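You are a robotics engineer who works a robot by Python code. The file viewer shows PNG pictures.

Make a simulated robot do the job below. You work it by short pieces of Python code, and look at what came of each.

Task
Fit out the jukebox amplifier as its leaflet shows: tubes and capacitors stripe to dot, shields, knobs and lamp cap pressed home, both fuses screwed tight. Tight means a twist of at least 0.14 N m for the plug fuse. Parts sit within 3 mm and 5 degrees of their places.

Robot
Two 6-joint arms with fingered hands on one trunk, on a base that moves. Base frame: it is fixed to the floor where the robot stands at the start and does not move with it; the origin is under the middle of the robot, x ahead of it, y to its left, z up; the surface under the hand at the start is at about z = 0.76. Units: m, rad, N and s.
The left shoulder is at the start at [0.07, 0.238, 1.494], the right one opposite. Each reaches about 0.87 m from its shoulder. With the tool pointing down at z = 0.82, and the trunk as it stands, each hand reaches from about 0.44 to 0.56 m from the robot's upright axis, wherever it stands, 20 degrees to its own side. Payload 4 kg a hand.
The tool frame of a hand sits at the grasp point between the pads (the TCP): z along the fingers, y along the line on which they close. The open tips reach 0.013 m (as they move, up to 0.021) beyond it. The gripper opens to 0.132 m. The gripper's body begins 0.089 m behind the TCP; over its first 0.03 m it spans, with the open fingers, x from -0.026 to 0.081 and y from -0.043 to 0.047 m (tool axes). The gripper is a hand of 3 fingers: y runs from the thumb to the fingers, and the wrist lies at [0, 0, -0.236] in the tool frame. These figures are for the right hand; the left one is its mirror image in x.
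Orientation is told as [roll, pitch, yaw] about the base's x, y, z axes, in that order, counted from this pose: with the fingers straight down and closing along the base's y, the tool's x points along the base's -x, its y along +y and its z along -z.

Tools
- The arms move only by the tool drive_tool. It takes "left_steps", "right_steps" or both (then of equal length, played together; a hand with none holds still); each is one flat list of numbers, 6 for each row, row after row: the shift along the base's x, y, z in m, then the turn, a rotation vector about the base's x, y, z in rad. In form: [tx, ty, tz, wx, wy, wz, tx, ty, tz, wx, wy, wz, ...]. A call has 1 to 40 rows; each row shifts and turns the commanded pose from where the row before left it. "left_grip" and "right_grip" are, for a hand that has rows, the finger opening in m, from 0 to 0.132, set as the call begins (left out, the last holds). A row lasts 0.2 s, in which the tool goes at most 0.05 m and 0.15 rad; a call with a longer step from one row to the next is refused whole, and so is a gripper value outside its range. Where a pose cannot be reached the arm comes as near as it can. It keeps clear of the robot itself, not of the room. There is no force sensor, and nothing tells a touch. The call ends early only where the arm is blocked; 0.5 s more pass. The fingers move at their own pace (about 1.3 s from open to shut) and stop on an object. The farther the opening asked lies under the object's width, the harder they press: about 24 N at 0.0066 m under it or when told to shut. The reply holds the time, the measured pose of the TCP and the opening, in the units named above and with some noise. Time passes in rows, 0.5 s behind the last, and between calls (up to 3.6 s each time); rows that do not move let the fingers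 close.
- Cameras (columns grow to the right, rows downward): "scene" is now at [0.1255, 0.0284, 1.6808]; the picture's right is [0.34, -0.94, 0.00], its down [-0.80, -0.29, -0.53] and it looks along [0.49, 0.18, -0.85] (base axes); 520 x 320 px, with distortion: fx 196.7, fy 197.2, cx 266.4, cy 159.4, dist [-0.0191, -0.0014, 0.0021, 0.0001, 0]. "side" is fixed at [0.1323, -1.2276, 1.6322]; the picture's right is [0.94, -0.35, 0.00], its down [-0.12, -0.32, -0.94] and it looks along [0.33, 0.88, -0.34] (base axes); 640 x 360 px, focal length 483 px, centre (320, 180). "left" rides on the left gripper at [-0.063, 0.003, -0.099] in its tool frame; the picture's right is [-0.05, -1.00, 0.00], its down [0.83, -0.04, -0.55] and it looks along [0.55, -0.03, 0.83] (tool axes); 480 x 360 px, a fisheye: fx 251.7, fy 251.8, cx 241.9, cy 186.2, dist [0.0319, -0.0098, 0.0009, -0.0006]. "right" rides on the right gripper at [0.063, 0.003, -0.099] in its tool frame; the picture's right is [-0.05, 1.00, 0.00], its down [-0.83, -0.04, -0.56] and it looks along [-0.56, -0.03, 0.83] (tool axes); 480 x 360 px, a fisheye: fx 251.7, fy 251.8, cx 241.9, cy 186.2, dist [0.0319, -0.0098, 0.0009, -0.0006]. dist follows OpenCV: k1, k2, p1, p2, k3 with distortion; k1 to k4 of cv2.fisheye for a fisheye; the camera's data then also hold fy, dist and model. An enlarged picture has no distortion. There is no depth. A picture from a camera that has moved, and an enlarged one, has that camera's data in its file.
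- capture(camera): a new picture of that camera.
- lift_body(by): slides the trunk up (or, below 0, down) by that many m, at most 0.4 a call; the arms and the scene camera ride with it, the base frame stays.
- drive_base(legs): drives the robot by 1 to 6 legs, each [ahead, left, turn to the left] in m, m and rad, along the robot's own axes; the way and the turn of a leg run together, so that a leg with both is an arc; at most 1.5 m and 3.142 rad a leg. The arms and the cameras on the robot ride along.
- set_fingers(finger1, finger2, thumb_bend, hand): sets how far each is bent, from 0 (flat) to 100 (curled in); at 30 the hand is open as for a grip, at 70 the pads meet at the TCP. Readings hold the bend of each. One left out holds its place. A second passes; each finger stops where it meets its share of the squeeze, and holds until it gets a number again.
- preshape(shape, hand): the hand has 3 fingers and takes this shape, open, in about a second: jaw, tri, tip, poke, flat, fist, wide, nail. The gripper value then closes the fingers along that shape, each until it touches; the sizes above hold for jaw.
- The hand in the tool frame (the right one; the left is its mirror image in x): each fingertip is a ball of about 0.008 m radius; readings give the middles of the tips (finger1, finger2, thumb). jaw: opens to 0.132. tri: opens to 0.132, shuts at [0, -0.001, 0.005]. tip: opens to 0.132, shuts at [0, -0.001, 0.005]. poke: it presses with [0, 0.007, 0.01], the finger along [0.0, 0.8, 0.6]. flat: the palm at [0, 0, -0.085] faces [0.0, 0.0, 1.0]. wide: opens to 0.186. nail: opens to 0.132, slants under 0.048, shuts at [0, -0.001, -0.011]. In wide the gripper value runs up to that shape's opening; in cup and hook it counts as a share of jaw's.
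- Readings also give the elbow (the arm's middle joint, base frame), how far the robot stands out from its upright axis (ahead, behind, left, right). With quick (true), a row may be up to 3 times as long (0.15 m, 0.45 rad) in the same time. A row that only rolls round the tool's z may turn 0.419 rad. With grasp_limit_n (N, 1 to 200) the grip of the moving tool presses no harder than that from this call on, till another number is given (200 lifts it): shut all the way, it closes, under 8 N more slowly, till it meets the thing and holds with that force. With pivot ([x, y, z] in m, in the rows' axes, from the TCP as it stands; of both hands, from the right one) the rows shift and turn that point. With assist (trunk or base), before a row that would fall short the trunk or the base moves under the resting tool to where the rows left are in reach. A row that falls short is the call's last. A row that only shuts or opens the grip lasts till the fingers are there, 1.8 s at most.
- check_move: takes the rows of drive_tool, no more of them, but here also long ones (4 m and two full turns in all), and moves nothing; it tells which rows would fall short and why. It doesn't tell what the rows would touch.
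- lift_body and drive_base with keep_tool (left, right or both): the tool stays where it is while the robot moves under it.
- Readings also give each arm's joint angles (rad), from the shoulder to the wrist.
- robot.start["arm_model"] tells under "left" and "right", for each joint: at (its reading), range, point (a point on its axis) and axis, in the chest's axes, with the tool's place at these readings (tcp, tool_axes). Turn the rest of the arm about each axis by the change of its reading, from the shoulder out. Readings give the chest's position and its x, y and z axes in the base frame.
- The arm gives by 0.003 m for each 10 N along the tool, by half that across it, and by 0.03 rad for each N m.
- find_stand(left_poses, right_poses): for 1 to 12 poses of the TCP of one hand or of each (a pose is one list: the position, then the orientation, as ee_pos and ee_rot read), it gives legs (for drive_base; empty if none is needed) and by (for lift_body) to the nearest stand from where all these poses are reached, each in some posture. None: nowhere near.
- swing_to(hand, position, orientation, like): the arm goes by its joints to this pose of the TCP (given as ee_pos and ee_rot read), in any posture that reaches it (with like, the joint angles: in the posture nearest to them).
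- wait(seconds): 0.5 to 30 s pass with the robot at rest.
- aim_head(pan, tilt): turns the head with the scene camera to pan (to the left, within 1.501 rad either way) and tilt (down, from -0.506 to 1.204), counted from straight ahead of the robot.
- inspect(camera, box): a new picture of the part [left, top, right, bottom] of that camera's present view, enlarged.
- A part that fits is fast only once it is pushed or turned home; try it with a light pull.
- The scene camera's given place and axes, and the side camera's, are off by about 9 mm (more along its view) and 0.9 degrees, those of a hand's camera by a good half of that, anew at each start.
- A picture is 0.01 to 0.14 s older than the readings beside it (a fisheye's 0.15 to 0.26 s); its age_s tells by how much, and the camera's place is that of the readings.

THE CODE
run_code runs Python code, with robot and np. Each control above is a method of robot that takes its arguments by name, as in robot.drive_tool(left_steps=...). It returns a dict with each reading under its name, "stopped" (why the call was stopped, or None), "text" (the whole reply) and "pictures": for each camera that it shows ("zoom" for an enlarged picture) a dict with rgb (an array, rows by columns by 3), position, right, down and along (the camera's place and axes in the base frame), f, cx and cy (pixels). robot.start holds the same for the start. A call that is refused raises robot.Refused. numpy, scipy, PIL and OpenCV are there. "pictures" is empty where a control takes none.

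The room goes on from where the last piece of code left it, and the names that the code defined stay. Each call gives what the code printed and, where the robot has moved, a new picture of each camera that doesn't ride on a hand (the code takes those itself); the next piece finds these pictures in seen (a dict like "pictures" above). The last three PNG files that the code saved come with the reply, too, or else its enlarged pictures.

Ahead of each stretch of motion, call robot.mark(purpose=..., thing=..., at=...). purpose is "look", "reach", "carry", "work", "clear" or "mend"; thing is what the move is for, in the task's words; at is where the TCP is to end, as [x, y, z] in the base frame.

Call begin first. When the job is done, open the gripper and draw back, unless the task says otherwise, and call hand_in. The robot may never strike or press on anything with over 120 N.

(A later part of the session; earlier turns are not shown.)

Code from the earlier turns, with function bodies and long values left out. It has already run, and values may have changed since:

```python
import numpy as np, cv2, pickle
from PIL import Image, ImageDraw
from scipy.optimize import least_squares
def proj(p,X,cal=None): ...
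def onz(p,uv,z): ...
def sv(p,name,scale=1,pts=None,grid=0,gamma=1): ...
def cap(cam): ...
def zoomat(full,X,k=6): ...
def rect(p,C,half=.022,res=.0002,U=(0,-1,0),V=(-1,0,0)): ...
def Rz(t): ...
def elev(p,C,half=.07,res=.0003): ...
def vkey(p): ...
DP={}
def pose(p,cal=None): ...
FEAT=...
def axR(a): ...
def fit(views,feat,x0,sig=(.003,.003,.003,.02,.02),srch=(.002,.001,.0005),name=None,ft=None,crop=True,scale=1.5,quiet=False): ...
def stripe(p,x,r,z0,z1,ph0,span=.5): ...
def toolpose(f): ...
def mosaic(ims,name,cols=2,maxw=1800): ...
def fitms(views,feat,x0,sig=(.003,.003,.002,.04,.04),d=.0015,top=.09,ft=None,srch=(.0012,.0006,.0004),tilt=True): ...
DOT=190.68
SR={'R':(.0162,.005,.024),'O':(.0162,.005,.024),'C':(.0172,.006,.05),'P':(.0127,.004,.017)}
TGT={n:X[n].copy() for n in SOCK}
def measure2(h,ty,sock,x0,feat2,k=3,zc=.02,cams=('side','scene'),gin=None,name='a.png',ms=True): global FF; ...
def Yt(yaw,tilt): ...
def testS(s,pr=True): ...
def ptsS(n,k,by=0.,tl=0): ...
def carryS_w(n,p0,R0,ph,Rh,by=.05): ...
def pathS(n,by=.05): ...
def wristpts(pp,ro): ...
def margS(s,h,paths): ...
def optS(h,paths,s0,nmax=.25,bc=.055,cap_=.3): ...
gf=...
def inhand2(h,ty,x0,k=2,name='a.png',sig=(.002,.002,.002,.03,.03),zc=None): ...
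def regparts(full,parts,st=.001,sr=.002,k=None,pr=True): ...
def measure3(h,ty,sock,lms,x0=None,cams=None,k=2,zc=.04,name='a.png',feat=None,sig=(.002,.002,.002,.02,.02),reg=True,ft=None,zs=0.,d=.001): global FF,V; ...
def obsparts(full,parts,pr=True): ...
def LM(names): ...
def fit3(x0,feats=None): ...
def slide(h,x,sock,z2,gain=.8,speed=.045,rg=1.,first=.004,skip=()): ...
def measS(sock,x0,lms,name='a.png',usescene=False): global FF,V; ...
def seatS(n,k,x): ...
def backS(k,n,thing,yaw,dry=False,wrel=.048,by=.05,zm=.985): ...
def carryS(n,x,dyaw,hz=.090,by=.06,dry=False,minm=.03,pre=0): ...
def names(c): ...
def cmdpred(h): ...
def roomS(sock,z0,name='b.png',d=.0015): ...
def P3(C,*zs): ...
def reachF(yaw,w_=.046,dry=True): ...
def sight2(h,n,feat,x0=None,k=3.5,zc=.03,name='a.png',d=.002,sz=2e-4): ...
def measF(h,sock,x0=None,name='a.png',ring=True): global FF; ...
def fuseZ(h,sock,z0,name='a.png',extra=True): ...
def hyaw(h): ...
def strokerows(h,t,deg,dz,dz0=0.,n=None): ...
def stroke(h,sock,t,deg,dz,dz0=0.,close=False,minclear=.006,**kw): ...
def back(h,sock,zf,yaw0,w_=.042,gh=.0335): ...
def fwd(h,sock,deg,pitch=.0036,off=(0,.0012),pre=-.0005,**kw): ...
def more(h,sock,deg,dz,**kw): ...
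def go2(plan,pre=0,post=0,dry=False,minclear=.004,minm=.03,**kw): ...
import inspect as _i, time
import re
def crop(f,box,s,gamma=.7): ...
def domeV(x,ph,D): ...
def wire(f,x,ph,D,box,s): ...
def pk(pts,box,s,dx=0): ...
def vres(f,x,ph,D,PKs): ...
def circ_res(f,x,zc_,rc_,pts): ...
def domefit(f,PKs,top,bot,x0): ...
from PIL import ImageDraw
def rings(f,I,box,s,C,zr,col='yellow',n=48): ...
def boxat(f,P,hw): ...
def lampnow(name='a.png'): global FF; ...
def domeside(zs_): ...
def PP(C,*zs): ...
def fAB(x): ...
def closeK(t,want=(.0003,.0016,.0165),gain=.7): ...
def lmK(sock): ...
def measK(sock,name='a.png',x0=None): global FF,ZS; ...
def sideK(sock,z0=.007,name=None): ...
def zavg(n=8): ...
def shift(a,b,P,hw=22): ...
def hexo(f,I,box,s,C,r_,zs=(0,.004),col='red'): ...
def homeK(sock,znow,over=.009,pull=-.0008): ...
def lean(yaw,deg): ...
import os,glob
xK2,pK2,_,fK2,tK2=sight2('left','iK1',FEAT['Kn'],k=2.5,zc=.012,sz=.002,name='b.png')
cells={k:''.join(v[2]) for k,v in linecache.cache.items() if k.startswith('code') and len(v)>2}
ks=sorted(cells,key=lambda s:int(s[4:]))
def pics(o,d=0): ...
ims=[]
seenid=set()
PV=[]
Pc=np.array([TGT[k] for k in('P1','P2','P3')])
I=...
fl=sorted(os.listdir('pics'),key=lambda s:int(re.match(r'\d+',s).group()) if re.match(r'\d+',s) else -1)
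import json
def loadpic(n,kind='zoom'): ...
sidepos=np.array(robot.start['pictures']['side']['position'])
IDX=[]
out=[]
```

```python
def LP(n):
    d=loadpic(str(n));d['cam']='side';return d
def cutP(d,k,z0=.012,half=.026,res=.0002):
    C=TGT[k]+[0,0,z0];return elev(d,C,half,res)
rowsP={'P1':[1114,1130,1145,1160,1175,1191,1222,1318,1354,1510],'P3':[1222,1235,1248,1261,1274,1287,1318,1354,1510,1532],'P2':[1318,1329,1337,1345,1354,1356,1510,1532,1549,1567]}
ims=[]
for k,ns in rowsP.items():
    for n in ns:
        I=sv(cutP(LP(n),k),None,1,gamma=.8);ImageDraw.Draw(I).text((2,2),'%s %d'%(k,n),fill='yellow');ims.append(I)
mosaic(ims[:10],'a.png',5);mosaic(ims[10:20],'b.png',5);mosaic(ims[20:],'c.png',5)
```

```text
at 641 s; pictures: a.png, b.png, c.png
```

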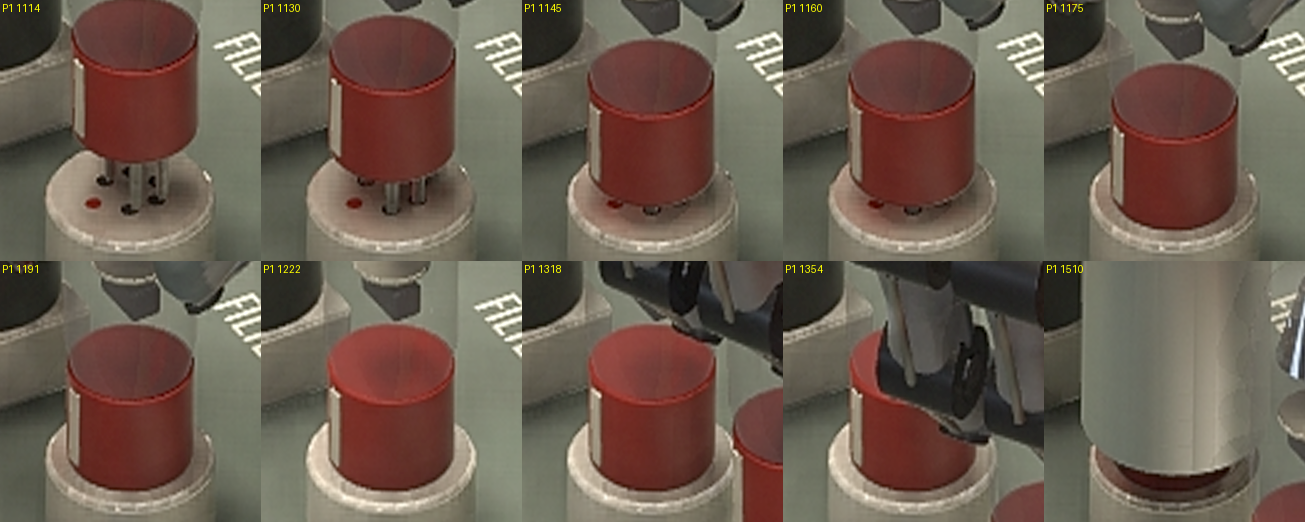

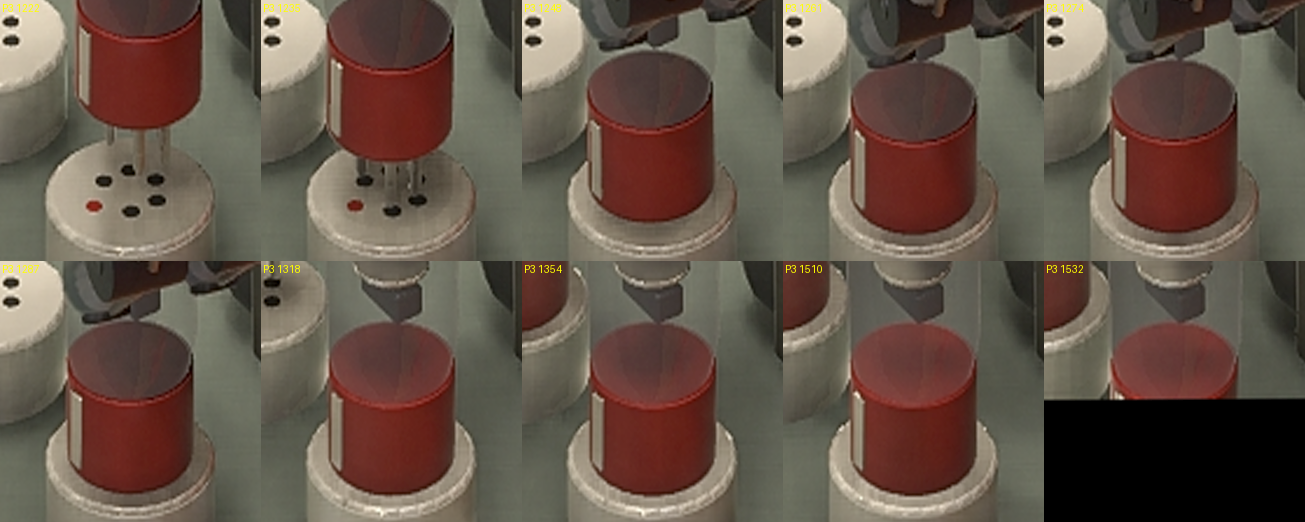

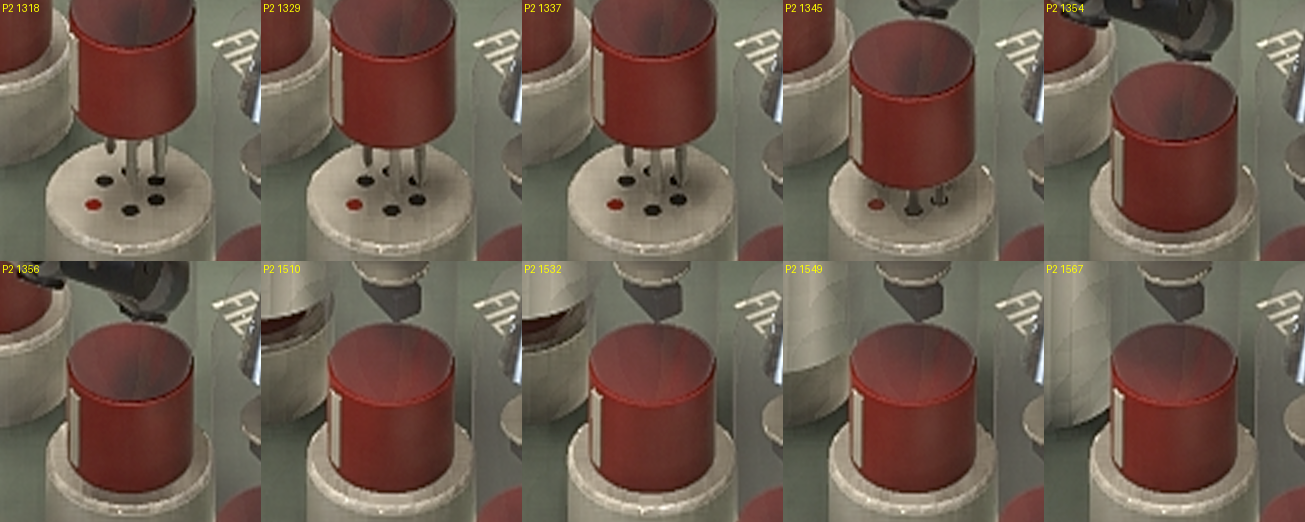

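```python
print(FEAT['P'],SR['P'])
def measP(n,k,z0=-.0005):
    d=LP(n);x,_=fit([d],FEAT['P'][:3],np.r_[TGT[k]+[0,0,z0],0,0],sig=(.001,.00005,.002,1e-4,1e-4),srch=(.001,.0005,.0003),quiet=True)
    st=stripe(d,x,*SR['P'],np.radians(DOT))
    xs_,_=fit([d],[('c',-.0007,.0167,'front'),('s',-.012,-.003,.017,.017)],np.r_[TGT[k],0,0],sig=(.001,.00005,.002,1e-4,1e-4),srch=(.0008,.0004),quiet=True)
    print(k,n,'tube',((x[:3]-TGT[k])*1000).round(2)[[0,2]],'socket',((xs_[:3]-TGT[k])*1000).round(2)[[0,2]],'stripe',st);return d
for k,ns in {'P1':[1175,1177,1191,1193,1222,1224,1235,1248,1274,1318,1329],'P3':[1261,1263,1274,1276,1287,1289,1318,1329,1354,1510,1533],'P2':[1354,1356,1510,1532,1549,1567,1585]}.items():
    for n in ns: measP(n,k)
ims=[]
for k,ns in {'P1':[1160,1175,1191,1222,1318],'P3':[1248,1261,1274,1287,1318]}.items():
    for n in ns:
        I=sv(elev(LP(n),TGT[k]+[0,0,.05],.055,.0003),None,1,gamma=.8);ImageDraw.Draw(I).text((2,2),'%s %d'%(k,n),fill='yellow');ims.append(I)
mosaic(ims,'a.png',5)
```

```text
[('c', 0.0004, 0.0125, 'low'), ('s', 0.002, 0.016, 0.0125, 0.0125), ('c', 0.018, 0.0127, 'front'), ('c', 0.0646, 0.0027, 'all'), ('c', 0.0503, 0.0081, 'front'), ('c', 0.0389, 0.0081, 'front'), ('s', 0.028, 0.05, 0.0134, 0.0134)] (0.0127, 0.003, 0.015)
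P1 1175 tube [-0.03 -0.55] socket [0.09 1.21] stripe (188.5, 4.1, 47)
P1 1177 tube [-0.06 -0.58] socket [0.08 1.21] stripe (188.7, 4.1, 48)
P1 1191 tube [-0.15 -0.52] socket [0.09 1.2 ] stripe (189.3, 4.0, 47)
P1 1193 tube [-0.1  -0.59] socket [0.1  1.22] stripe (188.9, 4.1, 48)
P1 1222 tube [-0.05 -0.65] socket [-0.04 -0.75] stripe (189.0, 3.1, 43)
P1 1224 tube [-0.04 -0.61] socket [-0.02 -0.79] stripe (188.8, 3.0, 41)
P1 1235 tube [ 0.03 -0.61] socket [-0.04 -0.76] stripe (187.2, 4.0, 50)
P1 1248 tube [ 0.04 -0.61] socket [-0.06 -0.75] stripe (187.1, 4.1, 48)
P1 1274 tube [ 0.03 -0.61] socket [-0.05 -0.74] stripe (187.2, 4.0, 50)
P1 1318 tube [-0.06 -0.66] socket [-0.01  1.21] stripe (187.3, 3.7, 38)
P1 1329 tube [-0.05 -0.66] socket [-0.23 -0.56] stripe (186.8, 3.7, 36)
P3 1261 tube [-0.02 -0.66] socket [0.1  1.18] stripe (190.8, 3.6, 52)
P3 1263 tube [ 0.01 -0.71] socket [0.1 1.2] stripe (190.4, 3.6, 54)
P3 1274 tube [-0.06 -0.39] socket [0.08 1.18] stripe (189.7, 3.9, 49)
P3 1276 tube [-0.06 -0.39] socket [0.09 1.19] stripe (189.5, 3.9, 51)
P3 1287 tube [-0.05 -0.35] socket [0.1  1.19] stripe (189.7, 4.1, 51)
P3 1289 tube [-0.06 -0.33] socket [0.09 1.2 ] stripe (189.6, 4.0, 54)
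P3 1318 tube [-0.03 -0.78] socket [0.12 0.13] stripe (188.1, 3.9, 55)
P3 1329 tube [-0.04 -0.77] socket [ 0.08 -0.17] stripe (188.4, 3.9, 53)
P3 1354 tube [-0.02 -0.81] socket [ 0.08 -0.26] stripe (188.2, 4.0, 51)
P3 1510 tube [-0.01 -0.69] socket [-0.05 -0.56] stripe (188.0, 3.5, 63)
P3 1533 tube [ 0.01 -0.71] socket [ 0.01 -0.42] stripe (187.9, 3.5, 63)
P2 1354 tube [-0.04 -0.59] socket [0.1  1.07] stripe (187.7, 3.1, 42)
P2 1356 tube [-0.09 -0.57] socket [0.06 1.17] stripe (188.2, 3.1, 40)
P2 1510 tube [-0.17 -0.64] socket [ 0.02 -0.67] stripe (189.1, 3.0, 59)
P2 1532 tube [-0.19 -0.64] socket [ 0.1  -0.16] stripe (189.3, 3.1, 62)
P2 1549 tube [-0.2  -0.62] socket [ 0.01 -0.57] stripe (189.5, 3.0, 63)
P2 1567 tube [-0.25 -0.6 ] socket [ 0.02 -0.27] stripe (189.9, 2.9, 61)
P2 1585 tube [-0.27 -0.61] socket [ 0.02 -0.35] stripe (190.0, 2.9, 61)
at 641 s; pictures: a.png
```

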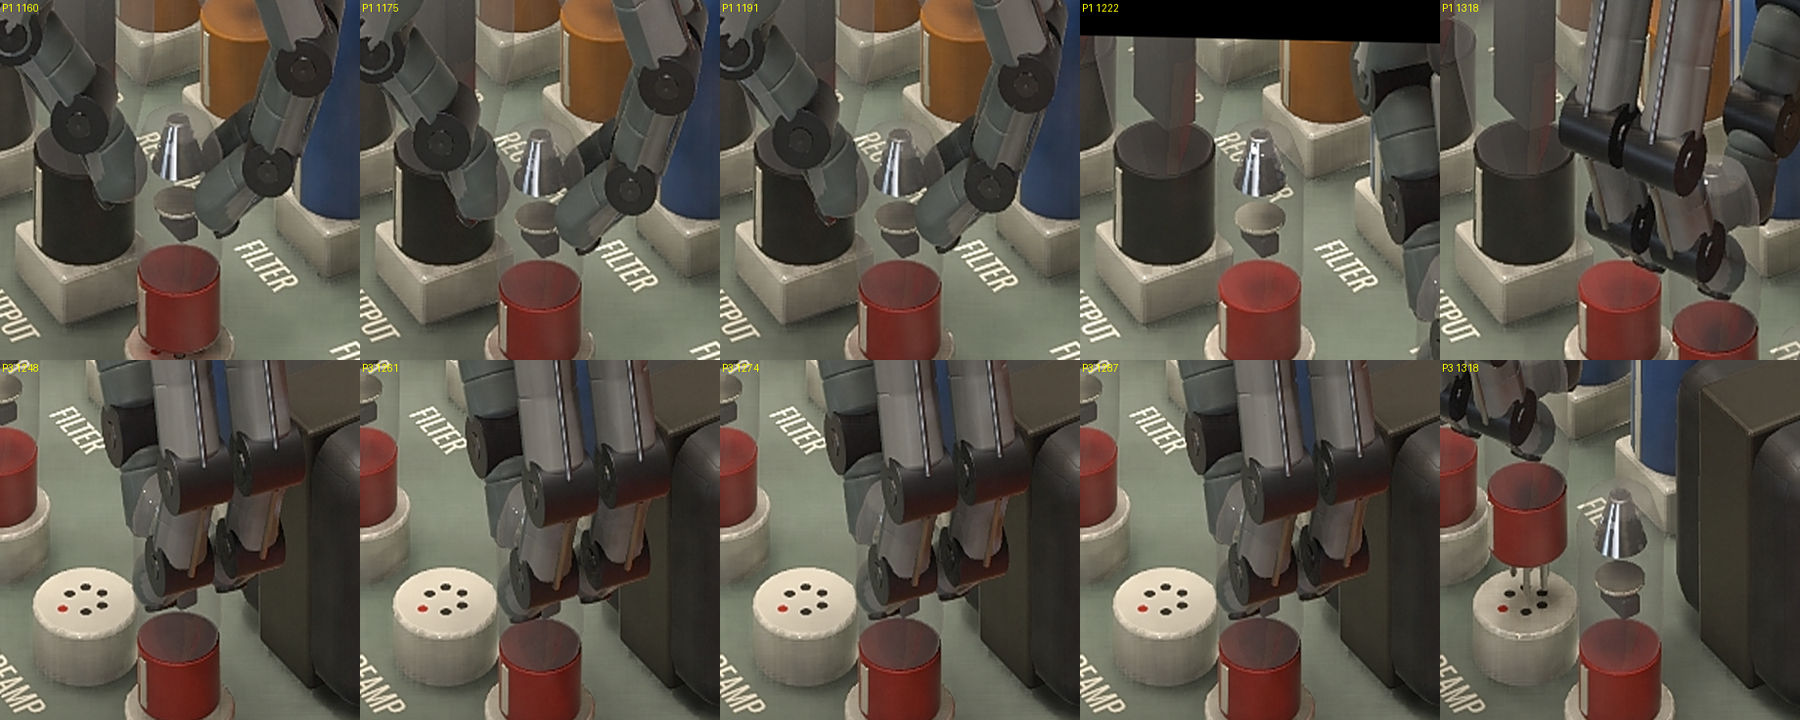

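```python
def shiftE(a,b,C,half=.018,res=.0001,s=.008):
    A=elev(a,C,half,res)['rgb'] if isinstance(elev(a,C,half,res),dict) else elev(a,C,half,res);B=elev(b,C,half+s,res);B=B['rgb'] if isinstance(B,dict) else B
    r=cv2.matchTemplate(np.array(B).astype(np.float32),np.array(A).astype(np.float32),cv2.TM_CCOEFF_NORMED);j,i=np.unravel_index(r.argmax(),r.shape);c=(r.shape[0]-1)/2
    return round((i-c)*res*1000,2),round(-(j-c)*res*1000,2),round(float(r.max()),3)
U_=np.array([.95,-.31,0])
print('P1 knuckles, ref 1160 (came up); cmd: pressed -9.5, eased -2.3')
for n in(1130,1145,1175,1191): print(n,shiftE(LP(1160),LP(n),TGT['P1']+U_*.038+[0,0,.085],half=.012),shiftE(LP(1160),LP(n),TGT['P1']-U_*.034+[0,0,.07],half=.011))
measP(1160,'P1',.004);measP(1130,'P1',.009)
print('P3 knuckles, ref 1248 (came up); cmd: pressed -8, eased -2, then -0.8')
for n in(1261,1274,1287): print(n,shiftE(LP(1248),LP(n),TGT['P3']+U_*.012+[0,0,.075],half=.016))
measP(1248,'P3',.002)
print('glass tips, relative to the released state')
for n in(1175,1191,1235): print('P1',n,shiftE(LP(1222),LP(n),TGT['P1']+[0,0,.060],half=.007,s=.003))
print('P3 tilt by base: top ring vs bottom');
for k,ns in {'P1':[1160,1175,1191,1222,1235],'P3':[1248,1261,1274,1287,1318,1510],'P2':[1354,1510]}.items():
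    for n in ns:
        z0={1160:.004,1248:.002}.get(n,-.0005);ft_=FEAT['P'][:3]+([FEAT['P'][3]] if n in(1160,1175,1191,1222,1235,1318,1510) and not(k=='P3' and n<1300) else [])
        x,_=fit([LP(n)],ft_,np.r_[TGT[k]+[0,0,z0],0,0],sig=(.001,.00005,.002,1e-3,.03),srch=(.001,.0005,.0003),quiet=True);print(k,n,((x[:3]-TGT[k])*1000).round(2),np.degrees(x[3:]).round(2))
```

```text
P1 knuckles, ref 1160 (came up); cmd: pressed -9.5, eased -2.3
1130 (np.float64(1.0), np.float64(4.8), 0.951) (np.float64(0.9), np.float64(4.7), 0.872)
1145 (np.float64(0.0), np.float64(-0.0), 0.987) (np.float64(0.0), np.float64(-0.0), 0.986)
1175 (np.float64(0.9), np.float64(-5.5), 0.967) (np.float64(0.7), np.float64(-5.0), 0.755)
1191 (np.float64(0.8), np.float64(-4.7), 0.935) (np.float64(0.5), np.float64(-4.3), 0.797)
P1 1160 tube [-0.29  4.1 ] socket [0.08 1.19] stripe (189.5, 3.1, 33)
P1 1130 tube [0.17 9.06] socket [0.03 1.18] stripe (187.6, 4.3, 44)
P3 knuckles, ref 1248 (came up); cmd: pressed -8, eased -2, then -0.8
1261 (np.float64(1.4), np.float64(-3.7), 0.981)
1274 (np.float64(1.2), np.float64(-2.8), 0.964)
1287 (np.float64(1.2), np.float64(-2.7), 0.967)
P3 1248 tube [-0.41  1.78] socket [0.14 1.12] stripe (189.4, 3.0, 37)
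glass tips, relative to the released state
P1 1175 (np.float64(0.1), np.float64(-0.0), 0.846)
P1 1191 (np.float64(0.0), np.float64(-0.0), 0.827)
P1 1235 (np.float64(0.0), np.float64(-0.0), 0.912)
P3 tilt by base: top ring vs bottom
P1 1160 [-0.23  0.    4.34] [-0.   -0.59]
P1 1175 [ 0.01 -0.   -0.51] [-0.   -0.25]
P1 1191 [-0.1  -0.   -0.46] [-0.   -0.21]
P1 1222 [-0.09 -0.   -0.6 ] [-0.    0.12]
P1 1235 [-0.01 -0.   -0.58] [-0.    0.09]
P3 1248 [-0.31 -0.    1.8 ] [-0.  -0.5]
P3 1261 [ 0.03 -0.   -0.63] [ 0.   -0.31]
P3 1274 [-0.02 -0.   -0.37] [ 0.   -0.21]
P3 1287 [-0.    0.   -0.32] [ 0.   -0.28]
P3 1318 [-0.05 -0.   -0.77] [0.   0.17]
P3 1510 [ 0.01 -0.   -0.67] [-0.   -0.08]
P2 1354 [ 0.   -0.   -0.58] [-0.   -0.28]
P2 1510 [-0.12 -0.   -0.61] [ 0.   -0.13]
at 641 s; pictures: none, as the robot has not moved
```

```python
ims=[]
for s in fl:
    m=re.match(r'(\d+)_(\w+)\.png',s)
    if m and 1240<=int(m.group(1))<=1322 and m.group(2)=='zoom':
        I=Image.open('pics/'+s).convert('RGB');I=I.resize((220,int(220*I.height/I.width)));ImageDraw.Draw(I).text((2,2),m.group(1),fill='yellow');ims.append(I)
print(len(ims));mosaic(ims,'a.png',8)
```

```text
43
at 641 s; pictures: a.png
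```

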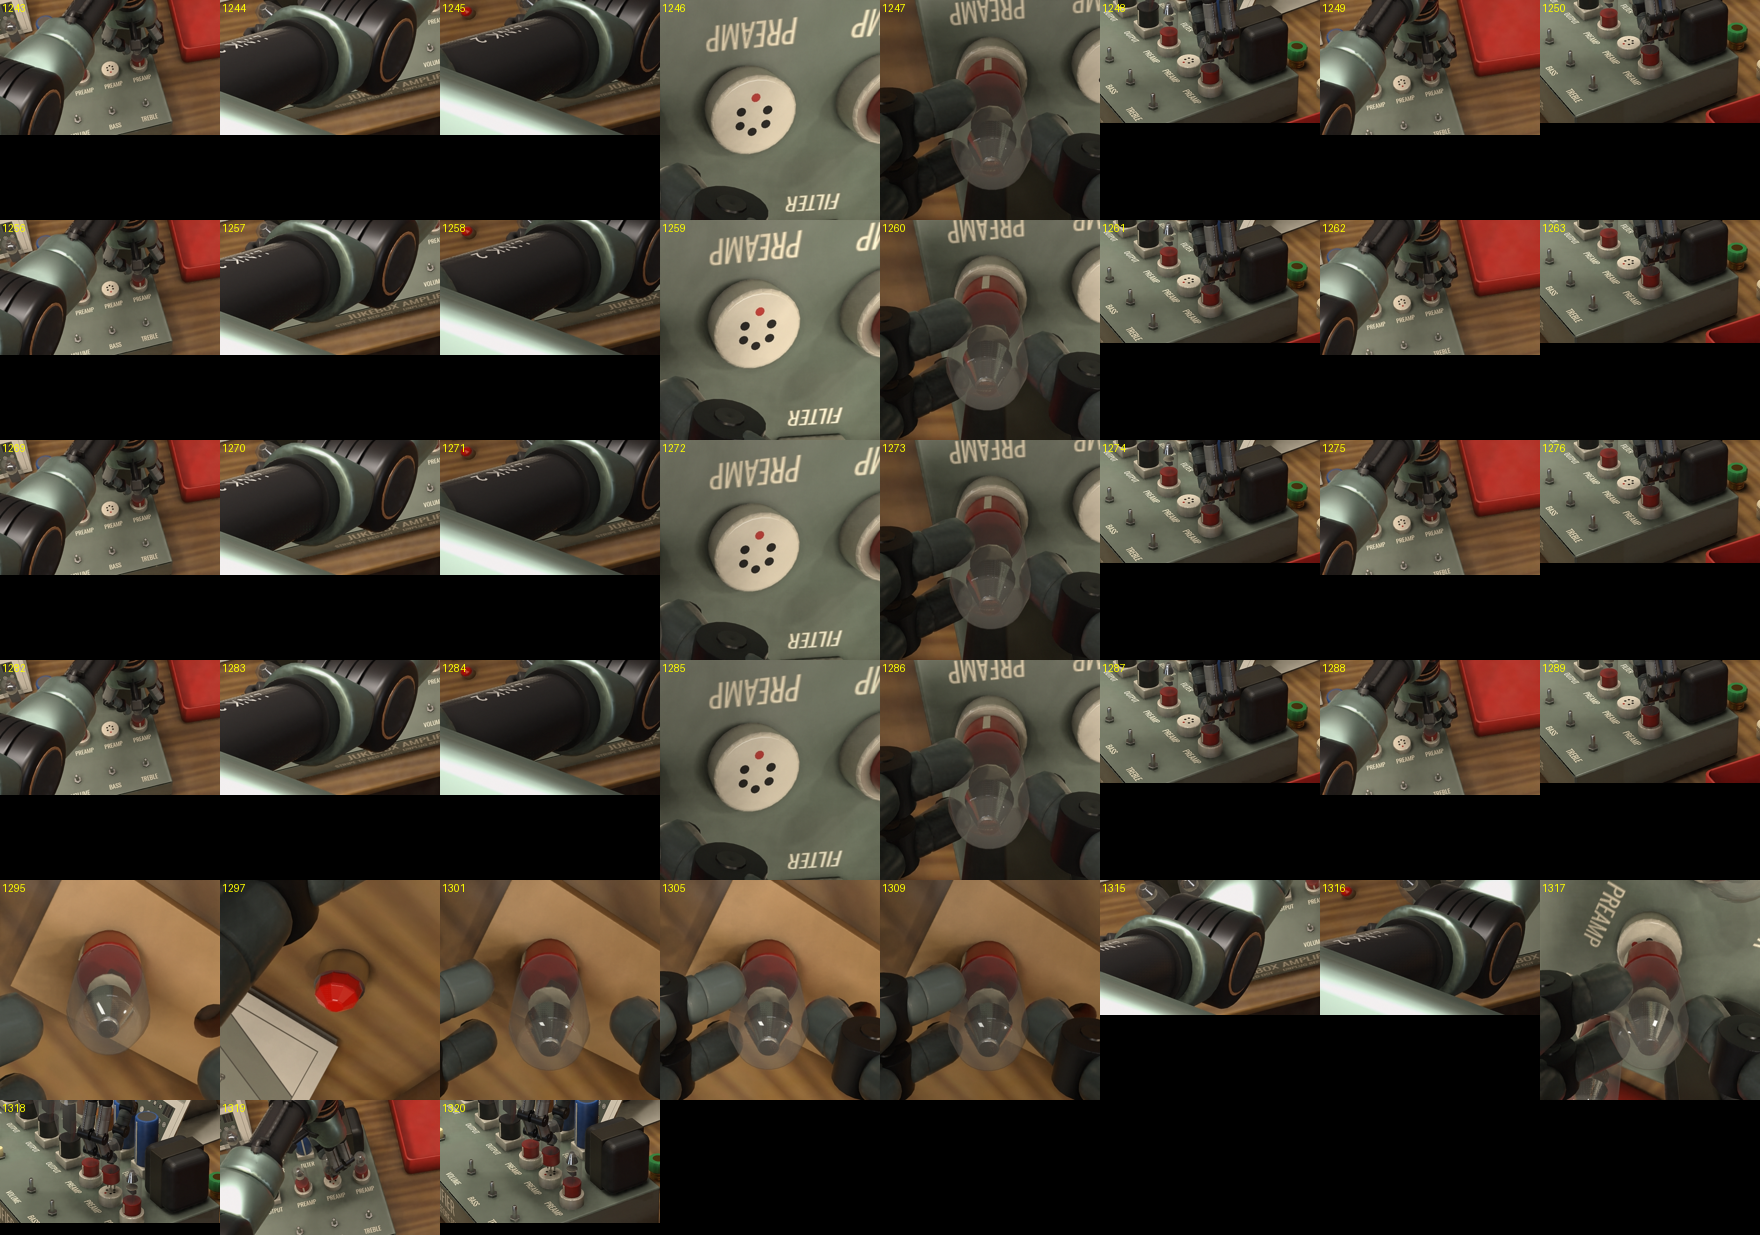

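```python
def LH(n):
    d=loadpic(str(n));d['cam']='left';return d
ims=[]
for k,ns in {'P3':[1247,1260,1273,1286],'P1':[1159,1174,1190],'P2':[1353]}.items():
    for n in ns:
        try: d=LH(n)
        except Exception as e: print(n,e);continue
        ftSo=[('c',-.0012,.0168,'front'),('c',-.016,.017,'low')]
        xs_,_=fitms([d],ftSo,np.r_[TGT[k],0,0],sig=(.003,.003,.0005,1e-4,1e-4),tilt=False,d=.0012,srch=(.001,.0005,.0003))
        z0={1159:.004,1247:.002}.get(n,-.0005)
        x,_=fitms([d],FEAT['P'],np.r_[xs_[:3]+[0,0,z0],0,0],sig=(.001,.001,.0005,.03,.03),d=.0006,srch=(.0008,.0005,.0003))
        print('==',k,n,'tube-socket',((x[:3]-xs_[:3])*1000).round(2),'tilt',np.degrees(x[3:]).round(2),'stripe',stripe(d,x,*SR['P'],np.radians(DOT)))
        b=boxat(d,xs_[:3]+[0,0,.004],100);I=rings(d,rings(d,crop(d,b,2,.65),b,2,xs_,[(-.0012,.0168)],n=24),b,2,x,[(.0004,.0125),(.018,.0127)],'cyan',n=24);ImageDraw.Draw(I).text((30,30),'%s %d'%(k,n),fill='yellow');ims.append(I)
mosaic(ims,'a.png',4)
```

```text
fit [ 0.5476 -0.1523  0.8461] tilt deg [ 0. -0.] sd [0.14 0.09 0.48] [0.01 0.01] [('left', 41, 0.76)]
fit [ 0.5474 -0.1521  0.8482] tilt deg [-1.36 -0.26] sd [0.11 0.07 0.34] [0.11 0.16] [('left', 110, 0.81)]
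== P3 1247 tube-socket [-0.21  0.25  2.1 ] tilt [-1.36 -0.26] stripe (192.6, 3.1, 52)
fit [ 0.5474 -0.1527  0.8463] tilt deg [ 0. -0.] sd [0.15 0.09 0.49] [0.01 0.01] [('left', 41, 0.71)]
fit [ 0.5475 -0.1524  0.846 ] tilt deg [0.15 0.67] sd [0.11 0.07 0.34] [0.1  0.16] [('left', 123, 0.78)]
== P3 1260 tube-socket [ 0.1   0.26 -0.32] tilt [0.15 0.67] stripe (193.6, 3.1, 58)
fit [ 0.5477 -0.1522  0.8462] tilt deg [-0. -0.] sd [0.14 0.07 0.48] [0.01 0.01] [('left', 40, 0.8)]
fit [ 0.5477 -0.152   0.8458] tilt deg [-0.52  0.33] sd [0.1  0.06 0.31] [0.09 0.15] [('left', 122, 0.86)]
== P3 1273 tube-socket [-0.03  0.12 -0.4 ] tilt [-0.52  0.33] stripe (193.5, 3.1, 55)
fit [ 0.5475 -0.1524  0.8463] tilt deg [-0. -0.] sd [0.14 0.08 0.48] [0.01 0.01] [('left', 41, 0.73)]
fit [ 0.5477 -0.1521  0.8459] tilt deg [-0.35  0.37] sd [0.1  0.07 0.33] [0.1  0.16] [('left', 122, 0.8)]
== P3 1286 tube-socket [ 0.21  0.37 -0.39] tilt [-0.35  0.37] stripe (193.5, 3.1, 57)
fit [ 0.5265 -0.0398  0.8464] tilt deg [ 0. -0.] sd [0.1  0.12 0.48] [0.01 0.01] [('left', 39, 0.82)]
fit [ 0.5261 -0.0401  0.8513] tilt deg [ 0.22 -0.36] sd [0.06 0.1  0.31] [0.15 0.12] [('left', 118, 0.82)]
== P1 1159 tube-socket [-0.36 -0.28  4.85] tilt [ 0.22 -0.36] stripe (168.3, 2.3, 41)
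fit [ 0.5263 -0.0398  0.8464] tilt deg [ 0. -0.] sd [0.1  0.13 0.48] [0.01 0.01] [('left', 35, 0.83)]
fit [ 0.5262 -0.0403  0.846 ] tilt deg [0.08 0.77] sd [0.06 0.1  0.29] [0.14 0.11] [('left', 125, 0.87)]
== P1 1174 tube-socket [-0.05 -0.49 -0.49] tilt [0.08 0.77] stripe (167.8, 1.7, 46)
fit [ 0.5265 -0.0404  0.8463] tilt deg [ 0. -0.] sd [0.1  0.13 0.48] [0.01 0.01] [('left', 38, 0.76)]
fit [ 0.5262 -0.0402  0.8461] tilt deg [0.1  0.63] sd [0.06 0.1  0.31] [0.14 0.12] [('left', 123, 0.81)]
== P1 1190 tube-socket [-0.24  0.23 -0.24] tilt [0.1  0.63] stripe (167.9, 1.8, 47)
fit [ 0.5359 -0.0962  0.8464] tilt deg [-0. -0.] sd [0.12 0.11 0.48] [0.01 0.01] [('left', 40, 0.9)]
fit [ 0.5358 -0.0963  0.8456] tilt deg [0.02 0.47] sd [0.09 0.09 0.37] [0.13 0.15] [('left', 120, 0.71)]
== P2 1353 tube-socket [-0.05 -0.1  -0.76] tilt [0.02 0.47] stripe (196.8, 4.0, 39)
at 641 s; pictures: a.png
```

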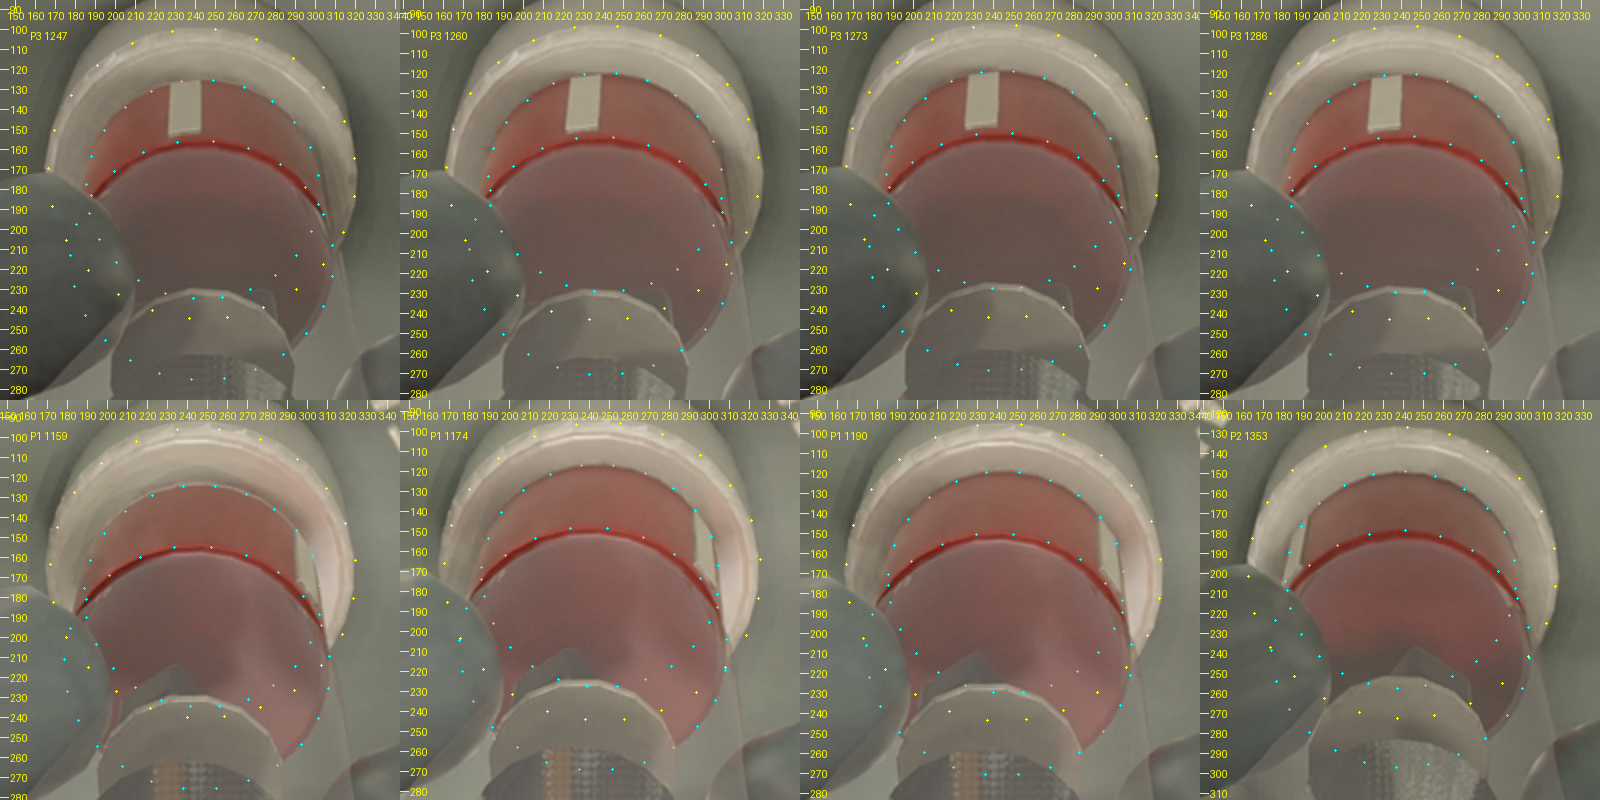

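```python
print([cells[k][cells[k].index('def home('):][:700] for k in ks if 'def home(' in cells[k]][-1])
# hand views of K1: loose at rest (fK2) against now (caught), each registered on the VOLUME lettering and the BASS knob
fnow=cap('left');DP[vkey(fnow)]=np.zeros(6)
zz=[s for s in fl if s.endswith('zoom.json') and int(s[:-10])>=2680]
for s in zz[:12]:
    d=json.load(open('pics/'+s));print(s,np.round(d['position'],3),d['f'])
zA=zoomat(fK2,xK2[:3]+[0,0,.012],2.5) if False else None
def topview(p_,C,half=.045,res=.0001): return rect(p_,C,half,res,(1,0,0),(0,-1,0))[0]
zB=zoomat(fnow,xK2[:3]+[0,0,.012],2.5)
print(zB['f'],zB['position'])
```

```text
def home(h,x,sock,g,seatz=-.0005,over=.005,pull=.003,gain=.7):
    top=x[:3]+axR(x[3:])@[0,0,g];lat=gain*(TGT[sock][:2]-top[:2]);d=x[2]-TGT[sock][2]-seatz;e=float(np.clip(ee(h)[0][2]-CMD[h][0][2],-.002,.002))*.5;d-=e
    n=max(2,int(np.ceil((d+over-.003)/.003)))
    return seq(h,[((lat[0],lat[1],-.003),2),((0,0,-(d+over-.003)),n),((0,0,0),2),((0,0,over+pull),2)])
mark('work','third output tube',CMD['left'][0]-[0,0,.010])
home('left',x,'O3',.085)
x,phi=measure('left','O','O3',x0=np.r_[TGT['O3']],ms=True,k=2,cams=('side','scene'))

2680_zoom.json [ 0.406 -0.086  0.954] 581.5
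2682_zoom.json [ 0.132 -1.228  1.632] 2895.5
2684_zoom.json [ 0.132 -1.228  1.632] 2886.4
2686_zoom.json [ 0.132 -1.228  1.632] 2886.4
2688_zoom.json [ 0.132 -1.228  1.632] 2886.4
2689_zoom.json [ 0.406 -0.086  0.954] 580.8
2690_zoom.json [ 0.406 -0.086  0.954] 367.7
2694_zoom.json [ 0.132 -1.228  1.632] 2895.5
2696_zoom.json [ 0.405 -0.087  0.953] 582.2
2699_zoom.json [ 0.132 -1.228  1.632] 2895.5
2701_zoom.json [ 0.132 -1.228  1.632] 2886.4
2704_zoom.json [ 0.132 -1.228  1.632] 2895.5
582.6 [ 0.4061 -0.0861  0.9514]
at 641 s; pictures: 2709_zoom.png
```

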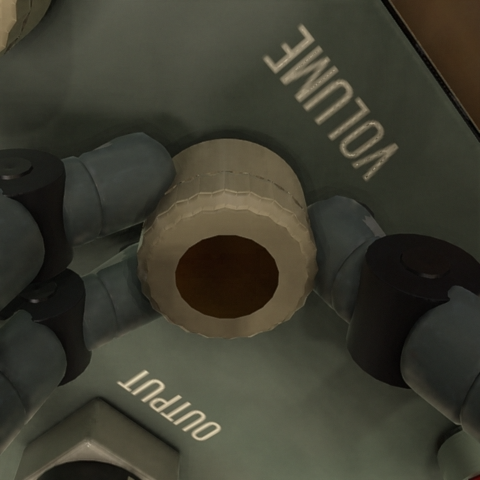

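```python
A_=LH(2680);B_=zB
PT=[onz(B_,np.array([[u_,v_4]]),.83).ravel() for u_,v_4 in[(300,65),(362,140),(142,385),(198,425)]]
def rect0(p_,C,half,res=.0001):
    n=int(round(half/res));g_=np.arange(-n,n+1)*res;P=C+np.stack([np.outer(np.ones_like(g_),g_),np.outer(g_,np.ones_like(g_)),np.zeros((len(g_),)*2)],-1)
    uv=proj(p_,P.reshape(-1,3)).reshape(len(g_),len(g_),2).astype(np.float32);return cv2.remap(p_['rgb'],uv[...,0],uv[...,1],cv2.INTER_CUBIC).astype(np.float32).mean(2)
def relreg(A_,B_,PT,h=.006):
    pa=[]
    for C in PT:
        r=cv2.matchTemplate(rect0(A_,C,h+.004),rect0(B_,C,h),cv2.TM_CCOEFF_NORMED);j,i=np.unravel_index(r.argmax(),r.shape);pa.append(C+[(i-40)*1e-4,(j-40)*1e-4,0]);print('  ',i-40,j-40,round(float(r.max()),2),end='')
    t,_=pose(A_);pa=np.array(pa);P=np.array(PT)
    def f(w): d=(pa-t)@Rz(w[3]).T;tt=t+w[:3];return np.r_[((tt+d*((.83-tt[2])/d[:,2])[:,None])-P)[:,:2].ravel()*1e4,w[3]/.004]
    S_=least_squares(f,np.zeros(4),x_scale=.001);print(' ->',(S_.x*1000).round(2),np.sqrt(np.mean(S_.fun**2)).round(2));return S_.x,t
w4,tA=relreg(A_,B_,PT)
xA,_=fitms([A_],FEAT['Kn'][:2],xK2,sig=(.002,.002,.002,.002,.002),d=.001,top=.024,srch=(.001,.0006,.0004),tilt=False)
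xB,_=fitms([B_],FEAT['Kn'][:2],np.r_[toolpose(fnow)[0]-[0,0,.015],0,0],sig=(.002,.002,.002,.002,.002),d=.001,top=.024,srch=(.001,.0006,.0004),tilt=False)
xAc=tA+w4[:3]+Rz(w4[3])@(xA[:3]-tA);print('loose minus caught, mm',((xAc-xB[:3])*1000).round(2))
```

```text
-16 15 0.99   -16 15 0.98   -16 15 1.0   -16 15 1.0 -> [ 1.6 -1.5  0.  -0. ] 0.0
fit [ 0.4374 -0.0327  0.837 ] tilt deg [-0.01  0.02] sd [0.08 0.11 0.23] [0.11 0.11] [('left', 48, 1.0)]
fit [ 0.439  -0.0338  0.8372] tilt deg [-0.    0.01] sd [0.08 0.13 0.24] [0.11 0.11] [('left', 43, 1.0)]
loose minus caught, mm [-0.06 -0.4  -0.2 ]
at 641 s; pictures: none, as the robot has not moved
```

```python
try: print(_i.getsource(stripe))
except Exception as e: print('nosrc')
print(DOT,SR)
def stripeAz(p_,x,r_,z0,z1,c0=DOT,span=25):
    a=np.radians(np.arange(c0-span,c0+span,.1));zz=np.linspace(z0,z1,15);Rr=axR(x[3:5])
    P=x[:3]+np.stack([np.outer(np.ones(15),r_*np.cos(a)),np.outer(np.ones(15),r_*np.sin(a)),np.outer(zz,np.ones(len(a)))],-1)@Rr.T
    uv=proj(p_,P.reshape(-1,3)).reshape(15,len(a),2).astype(np.float32);im=cv2.remap(p_['rgb'],uv[...,0],uv[...,1],cv2.INTER_CUBIC).astype(float)[...,1].mean(0)
    d=np.gradient(gf(im,4));i,j=d.argmax(),d.argmin();return round(np.degrees(a[i]+a[j])/2,1),round(np.degrees(a[j]-a[i]),1)
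fh=fK2
for k in('O4','O3','O2','O1'):
    for nm,fh in(('now',fnow),):
        z=zoomat(fh,TGT[k]+[0,0,.012],5);x,_=fitms([z],FEAT['O'][:2],np.r_[TGT[k]-[0,0,.0005],0,0],sig=(.003,.003,1e-4,1e-4,1e-4),tilt=False,d=.0015,srch=(.001,.0005,.0003));print('==',k,stripeAz(z,x,SR['O'][0],SR['O'][1],SR['O'][2]))
for n,z0 in((1247,.002),(1260,-.0005),(1273,-.0005),(1286,-.0005)):
    d=LH(n);x,_=fitms([d],FEAT['P'],np.r_[TGT['P3']+[0,0,z0],0,0],sig=(.002,.002,.001,.03,.03),d=.0006,srch=(.0008,.0005,.0003));print('== P3',n,stripeAz(d,x,.0127,.004,.014))
for n in(1246,1259,1272):
    d=LH(n);im=d['rgb'].astype(float);red=(im[...,0]-im[...,1]>50)&(im[...,0]>120);dark=im.sum(2)<200
    from scipy import ndimage as ndi
    c=proj(d,TGT['P2'])[0];yy,xx=np.mgrid[:480,:480];near=np.hypot(xx-c[0],yy-c[1])<70
    lab,nn=ndi.label(dark&near);hs=np.array([ndi.center_of_mass(lab==i+1)[::-1] for i in range(nn) if (lab==i+1).sum()>60]);dt=np.array(ndi.center_of_mass(red&near)[::-1])
    H3=onz(d,hs,TGT['P2'][2]).reshape(-1,3);D3=onz(d,dt[None],TGT['P2'][2]).ravel();cen=least_squares(lambda w:np.linalg.norm(H3[:,:2]-w[:2],axis=1)-w[2],np.r_[H3[:,:2].mean(0),.006],x_scale=.001).x
    print('dot azimuth',n,len(hs),np.degrees(np.arctan2(*(D3[:2]-cen[:2])[::-1]))%360,'holes',np.sort(np.degrees(np.arctan2(*(H3[:,:2]-cen[:2]).T[::-1]))%360).round(1),cen[2].round(4))
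```

```text
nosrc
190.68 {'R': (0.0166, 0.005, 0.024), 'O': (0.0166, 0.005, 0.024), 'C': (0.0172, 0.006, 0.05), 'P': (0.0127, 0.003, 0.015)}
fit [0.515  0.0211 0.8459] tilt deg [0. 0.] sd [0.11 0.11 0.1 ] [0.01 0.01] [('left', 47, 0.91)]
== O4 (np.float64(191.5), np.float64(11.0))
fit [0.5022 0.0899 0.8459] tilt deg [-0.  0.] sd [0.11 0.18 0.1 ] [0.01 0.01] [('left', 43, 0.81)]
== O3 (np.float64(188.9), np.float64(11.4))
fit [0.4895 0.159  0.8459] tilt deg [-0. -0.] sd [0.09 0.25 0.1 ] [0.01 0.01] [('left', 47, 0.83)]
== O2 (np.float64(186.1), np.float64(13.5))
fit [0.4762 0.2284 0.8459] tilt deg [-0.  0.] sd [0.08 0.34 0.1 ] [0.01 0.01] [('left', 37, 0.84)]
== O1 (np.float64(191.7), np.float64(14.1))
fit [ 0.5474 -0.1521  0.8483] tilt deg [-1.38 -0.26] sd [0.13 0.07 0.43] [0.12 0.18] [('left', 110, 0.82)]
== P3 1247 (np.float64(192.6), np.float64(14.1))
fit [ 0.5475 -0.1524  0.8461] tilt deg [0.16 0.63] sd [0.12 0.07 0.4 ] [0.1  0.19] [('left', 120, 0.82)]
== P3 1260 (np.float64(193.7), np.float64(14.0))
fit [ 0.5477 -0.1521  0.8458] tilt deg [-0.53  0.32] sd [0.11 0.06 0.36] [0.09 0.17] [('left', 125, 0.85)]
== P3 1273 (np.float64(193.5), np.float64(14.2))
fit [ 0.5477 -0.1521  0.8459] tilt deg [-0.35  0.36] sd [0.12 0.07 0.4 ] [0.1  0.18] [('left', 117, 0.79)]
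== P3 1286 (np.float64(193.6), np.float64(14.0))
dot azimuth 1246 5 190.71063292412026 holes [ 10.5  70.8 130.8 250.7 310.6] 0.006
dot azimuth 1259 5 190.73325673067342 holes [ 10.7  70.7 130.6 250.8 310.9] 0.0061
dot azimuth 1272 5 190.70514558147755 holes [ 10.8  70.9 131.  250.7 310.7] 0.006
at 641 s; pictures: 2711_zoom.png, 2712_zoom.png, 2713_zoom.png
```

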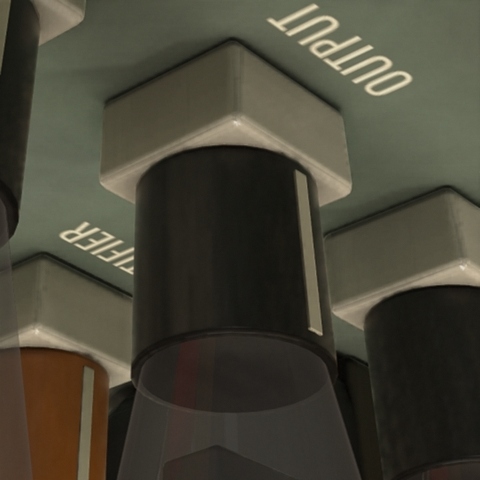

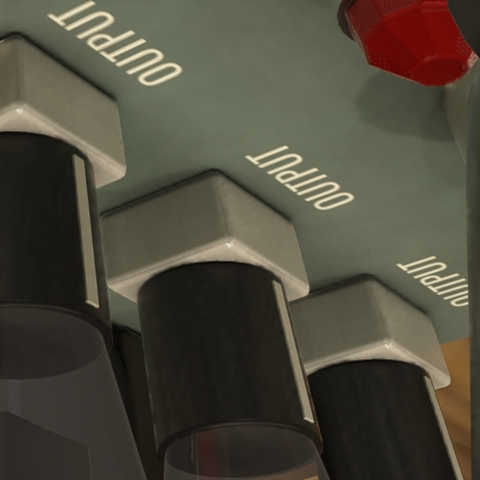

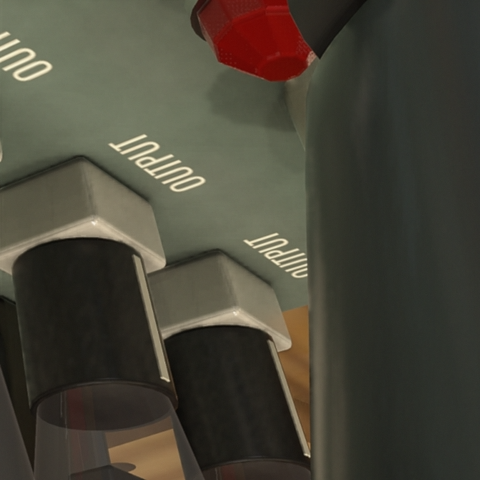

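```python
meta={}
for s in fl:
    if s.endswith('zoom.json'):
        n=int(s[:-10])
        if 200<n<1900: meta[n]=json.load(open('pics/'+s))
def mk(n):
    d=loadpic('%03d'%n);p_=d['position'];d['cam']='scene' if p_[2]>1.3 and p_[1]>-1 else 'side' if p_[1]<-1 else ('right' if n>1380 else 'left');return d
FB={'P':FEAT['P'][:3],'O':FEAT['O'][:3],'R':FEAT['R'][:3],'C':FEAT['C'][:2]}
res={}
t0=time.time()
for k in('R1','R2','C1','C2','O1','O2','O3','O4','P1','P3','P2'):
    out=[]
    for n,m in meta.items():
        p_=np.array(m['position'])
        if p_[1]<-1 or p_[2]>1.3: continue
        dv=p_-TGT[k];az=np.degrees(np.arctan2(dv[1],dv[0]))%360
        if abs(az-DOT)>50 or np.linalg.norm(dv[:2])>.09: continue
        v3=TGT[k]+[0,0,.01]-p_;uu=m['cx']+m['f']*(v3@m['right'])/(v3@m['along']);vv=m['cy']+m['f']*(v3@m['down'])/(v3@m['along'])
        if not(120<uu<360 and 90<vv<380): continue
        out.append((n,round(az),round(dv[2]*1000)))
    print(k,out)
print(time.time()-t0)
```

```text
R1 [(252, 235, 203), (295, 231, 197), (314, 232, 188)]
R2 [(256, 170, 203), (290, 168, 197), (310, 168, 188), (329, 169, 180), (347, 168, 179)]
C1 [(387, 171, 199), (408, 171, 195), (428, 173, 191), (449, 171, 180), (498, 232, 186), (518, 232, 179), (538, 232, 168)]
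C2 [(493, 170, 186), (513, 168, 179), (533, 171, 168), (559, 232, 312), (580, 234, 188), (600, 234, 181), (620, 234, 171), (1435, 231, 247), (1455, 231, 247), (1466, 231, 247), (1477, 231, 247), (1540, 229, 172), (1545, 229, 172), (1558, 228, 159), (1563, 228, 159), (1576, 229, 160), (1581, 229, 160), (1594, 229, 160), (1599, 229, 160)]
O1 [(661, 235, 208), (678, 236, 203), (695, 237, 198)]
O2 [(659, 166, 208), (676, 162, 203), (693, 164, 198), (710, 163, 188), (800, 235, 205), (818, 234, 199)]
O3 [(797, 161, 205), (815, 162, 199), (833, 162, 188), (882, 236, 209), (900, 238, 200)]
O4 [(477, 207, 273), (879, 163, 209), (897, 165, 200), (915, 163, 190), (965, 237, 207), (983, 236, 200)]
P1 [(961, 173, 207), (965, 173, 207), (979, 173, 200), (983, 173, 200), (997, 173, 188), (1023, 173, 188), (1030, 173, 188), (1097, 240, 176), (1129, 241, 161), (1159, 239, 154), (1174, 241, 149), (1190, 240, 150)]
P3 [(1221, 182, 172), (1234, 179, 165), (1247, 180, 153), (1260, 181, 150), (1273, 180, 151), (1286, 180, 151)]
P2 [(1094, 178, 176), (1110, 180, 164), (1126, 176, 161), (1142, 176, 154), (1156, 176, 154), (1171, 178, 149), (1187, 177, 150), (1220, 228, 172), (1233, 227, 165), (1246, 228, 153), (1259, 227, 150), (1272, 227, 151), (1285, 227, 151)]
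0.05857419967651367
at 641 s; pictures: none, as the robot has not moved
```

```python
import io,contextlib
ims=[]
for k in('R1','R2','C1','C2','O1','O2','O3','O4','P1','P2'):
    out=[]
    for n,m in meta.items():
        p_=np.array(m['position'])
        if p_[1]<-1 or p_[2]>1.3 or n>1380: continue
        dv=p_-TGT[k];az=np.degrees(np.arctan2(dv[1],dv[0]))%360
        if not .055<np.linalg.norm(dv[:2])<.071 or m['f']>760: continue
        out.append((n,round(az),round(dv[2]*1000),round(m['f'])))
    print(k,out)
```

```text
R1 [(252, 235, 203, 557), (260, 235, 203, 629), (261, 235, 203, 312), (262, 235, 203, 299), (294, 231, 197, 310), (295, 231, 197, 557), (313, 232, 188, 308), (314, 232, 188, 556), (330, 232, 180, 734), (332, 232, 180, 305), (348, 232, 179, 732), (350, 232, 179, 305)]
R2 [(392, 241, 198, 654), (393, 241, 198, 555), (412, 243, 195, 656), (413, 243, 195, 555), (433, 242, 191, 663), (434, 242, 191, 556), (453, 242, 180, 668)]
C1 [(497, 232, 186, 746), (498, 232, 186, 480), (514, 232, 179, 712), (517, 232, 179, 742), (518, 232, 179, 480), (534, 232, 168, 661), (535, 232, 168, 731), (537, 232, 168, 731), (538, 232, 168, 484)]
C2 [(579, 234, 188, 679), (580, 234, 188, 480), (595, 234, 181, 723), (598, 234, 181, 753), (599, 234, 181, 675), (600, 234, 181, 478), (615, 234, 171, 673), (616, 234, 171, 743), (618, 234, 171, 716), (619, 234, 171, 666), (620, 234, 171, 480)]
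O1 [(661, 235, 208, 416), (678, 236, 203, 415), (695, 237, 198, 418), (711, 235, 188, 735)]
O2 [(800, 235, 205, 418), (818, 234, 199, 416), (834, 234, 188, 732)]
O3 [(882, 236, 209, 416), (900, 238, 200, 417)]
O4 [(252, 68, 203, 557), (260, 68, 203, 629), (261, 68, 203, 312), (262, 68, 203, 299), (477, 207, 273, 481), (965, 237, 207, 418), (980, 236, 200, 755), (983, 236, 200, 417), (998, 236, 188, 688), (1022, 236, 188, 683), (1030, 236, 188, 556), (1033, 236, 188, 431), (1038, 236, 188, 758), (1045, 236, 188, 650), (1055, 236, 188, 652)]
P1 [(559, 326, 312, 482), (595, 316, 181, 723), (598, 316, 181, 753), (599, 316, 181, 675), (600, 316, 181, 478), (1096, 240, 176, 743), (1097, 240, 176, 704), (1110, 243, 164, 756), (1112, 243, 164, 705), (1113, 243, 164, 707), (1126, 241, 161, 733), (1128, 241, 161, 700), (1129, 241, 161, 704), (1142, 239, 154, 692), (1143, 239, 154, 759), (1144, 239, 154, 680), (1156, 239, 154, 696), (1157, 239, 154, 759), (1158, 239, 154, 680), (1159, 239, 154, 704), (1171, 241, 149, 671), (1172, 241, 149, 742), (1173, 241, 149, 661), (1174, 241, 149, 706), (1187, 240, 150, 671), (1188, 240, 150, 748), (1189, 240, 150, 667), (1190, 240, 150, 705)]
P2 [(497, 68, 186, 746), (498, 68, 186, 480), (514, 68, 179, 712), (517, 68, 179, 742), (518, 68, 179, 480), (534, 68, 168, 661), (535, 68, 168, 731), (537, 68, 168, 731), (538, 68, 168, 484), (1317, 130, 170, 704), (1328, 134, 168, 706), (1336, 134, 168, 699), (1344, 135, 160, 700), (1353, 135, 152, 700)]
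at 641 s; pictures: none, as the robot has not moved
```

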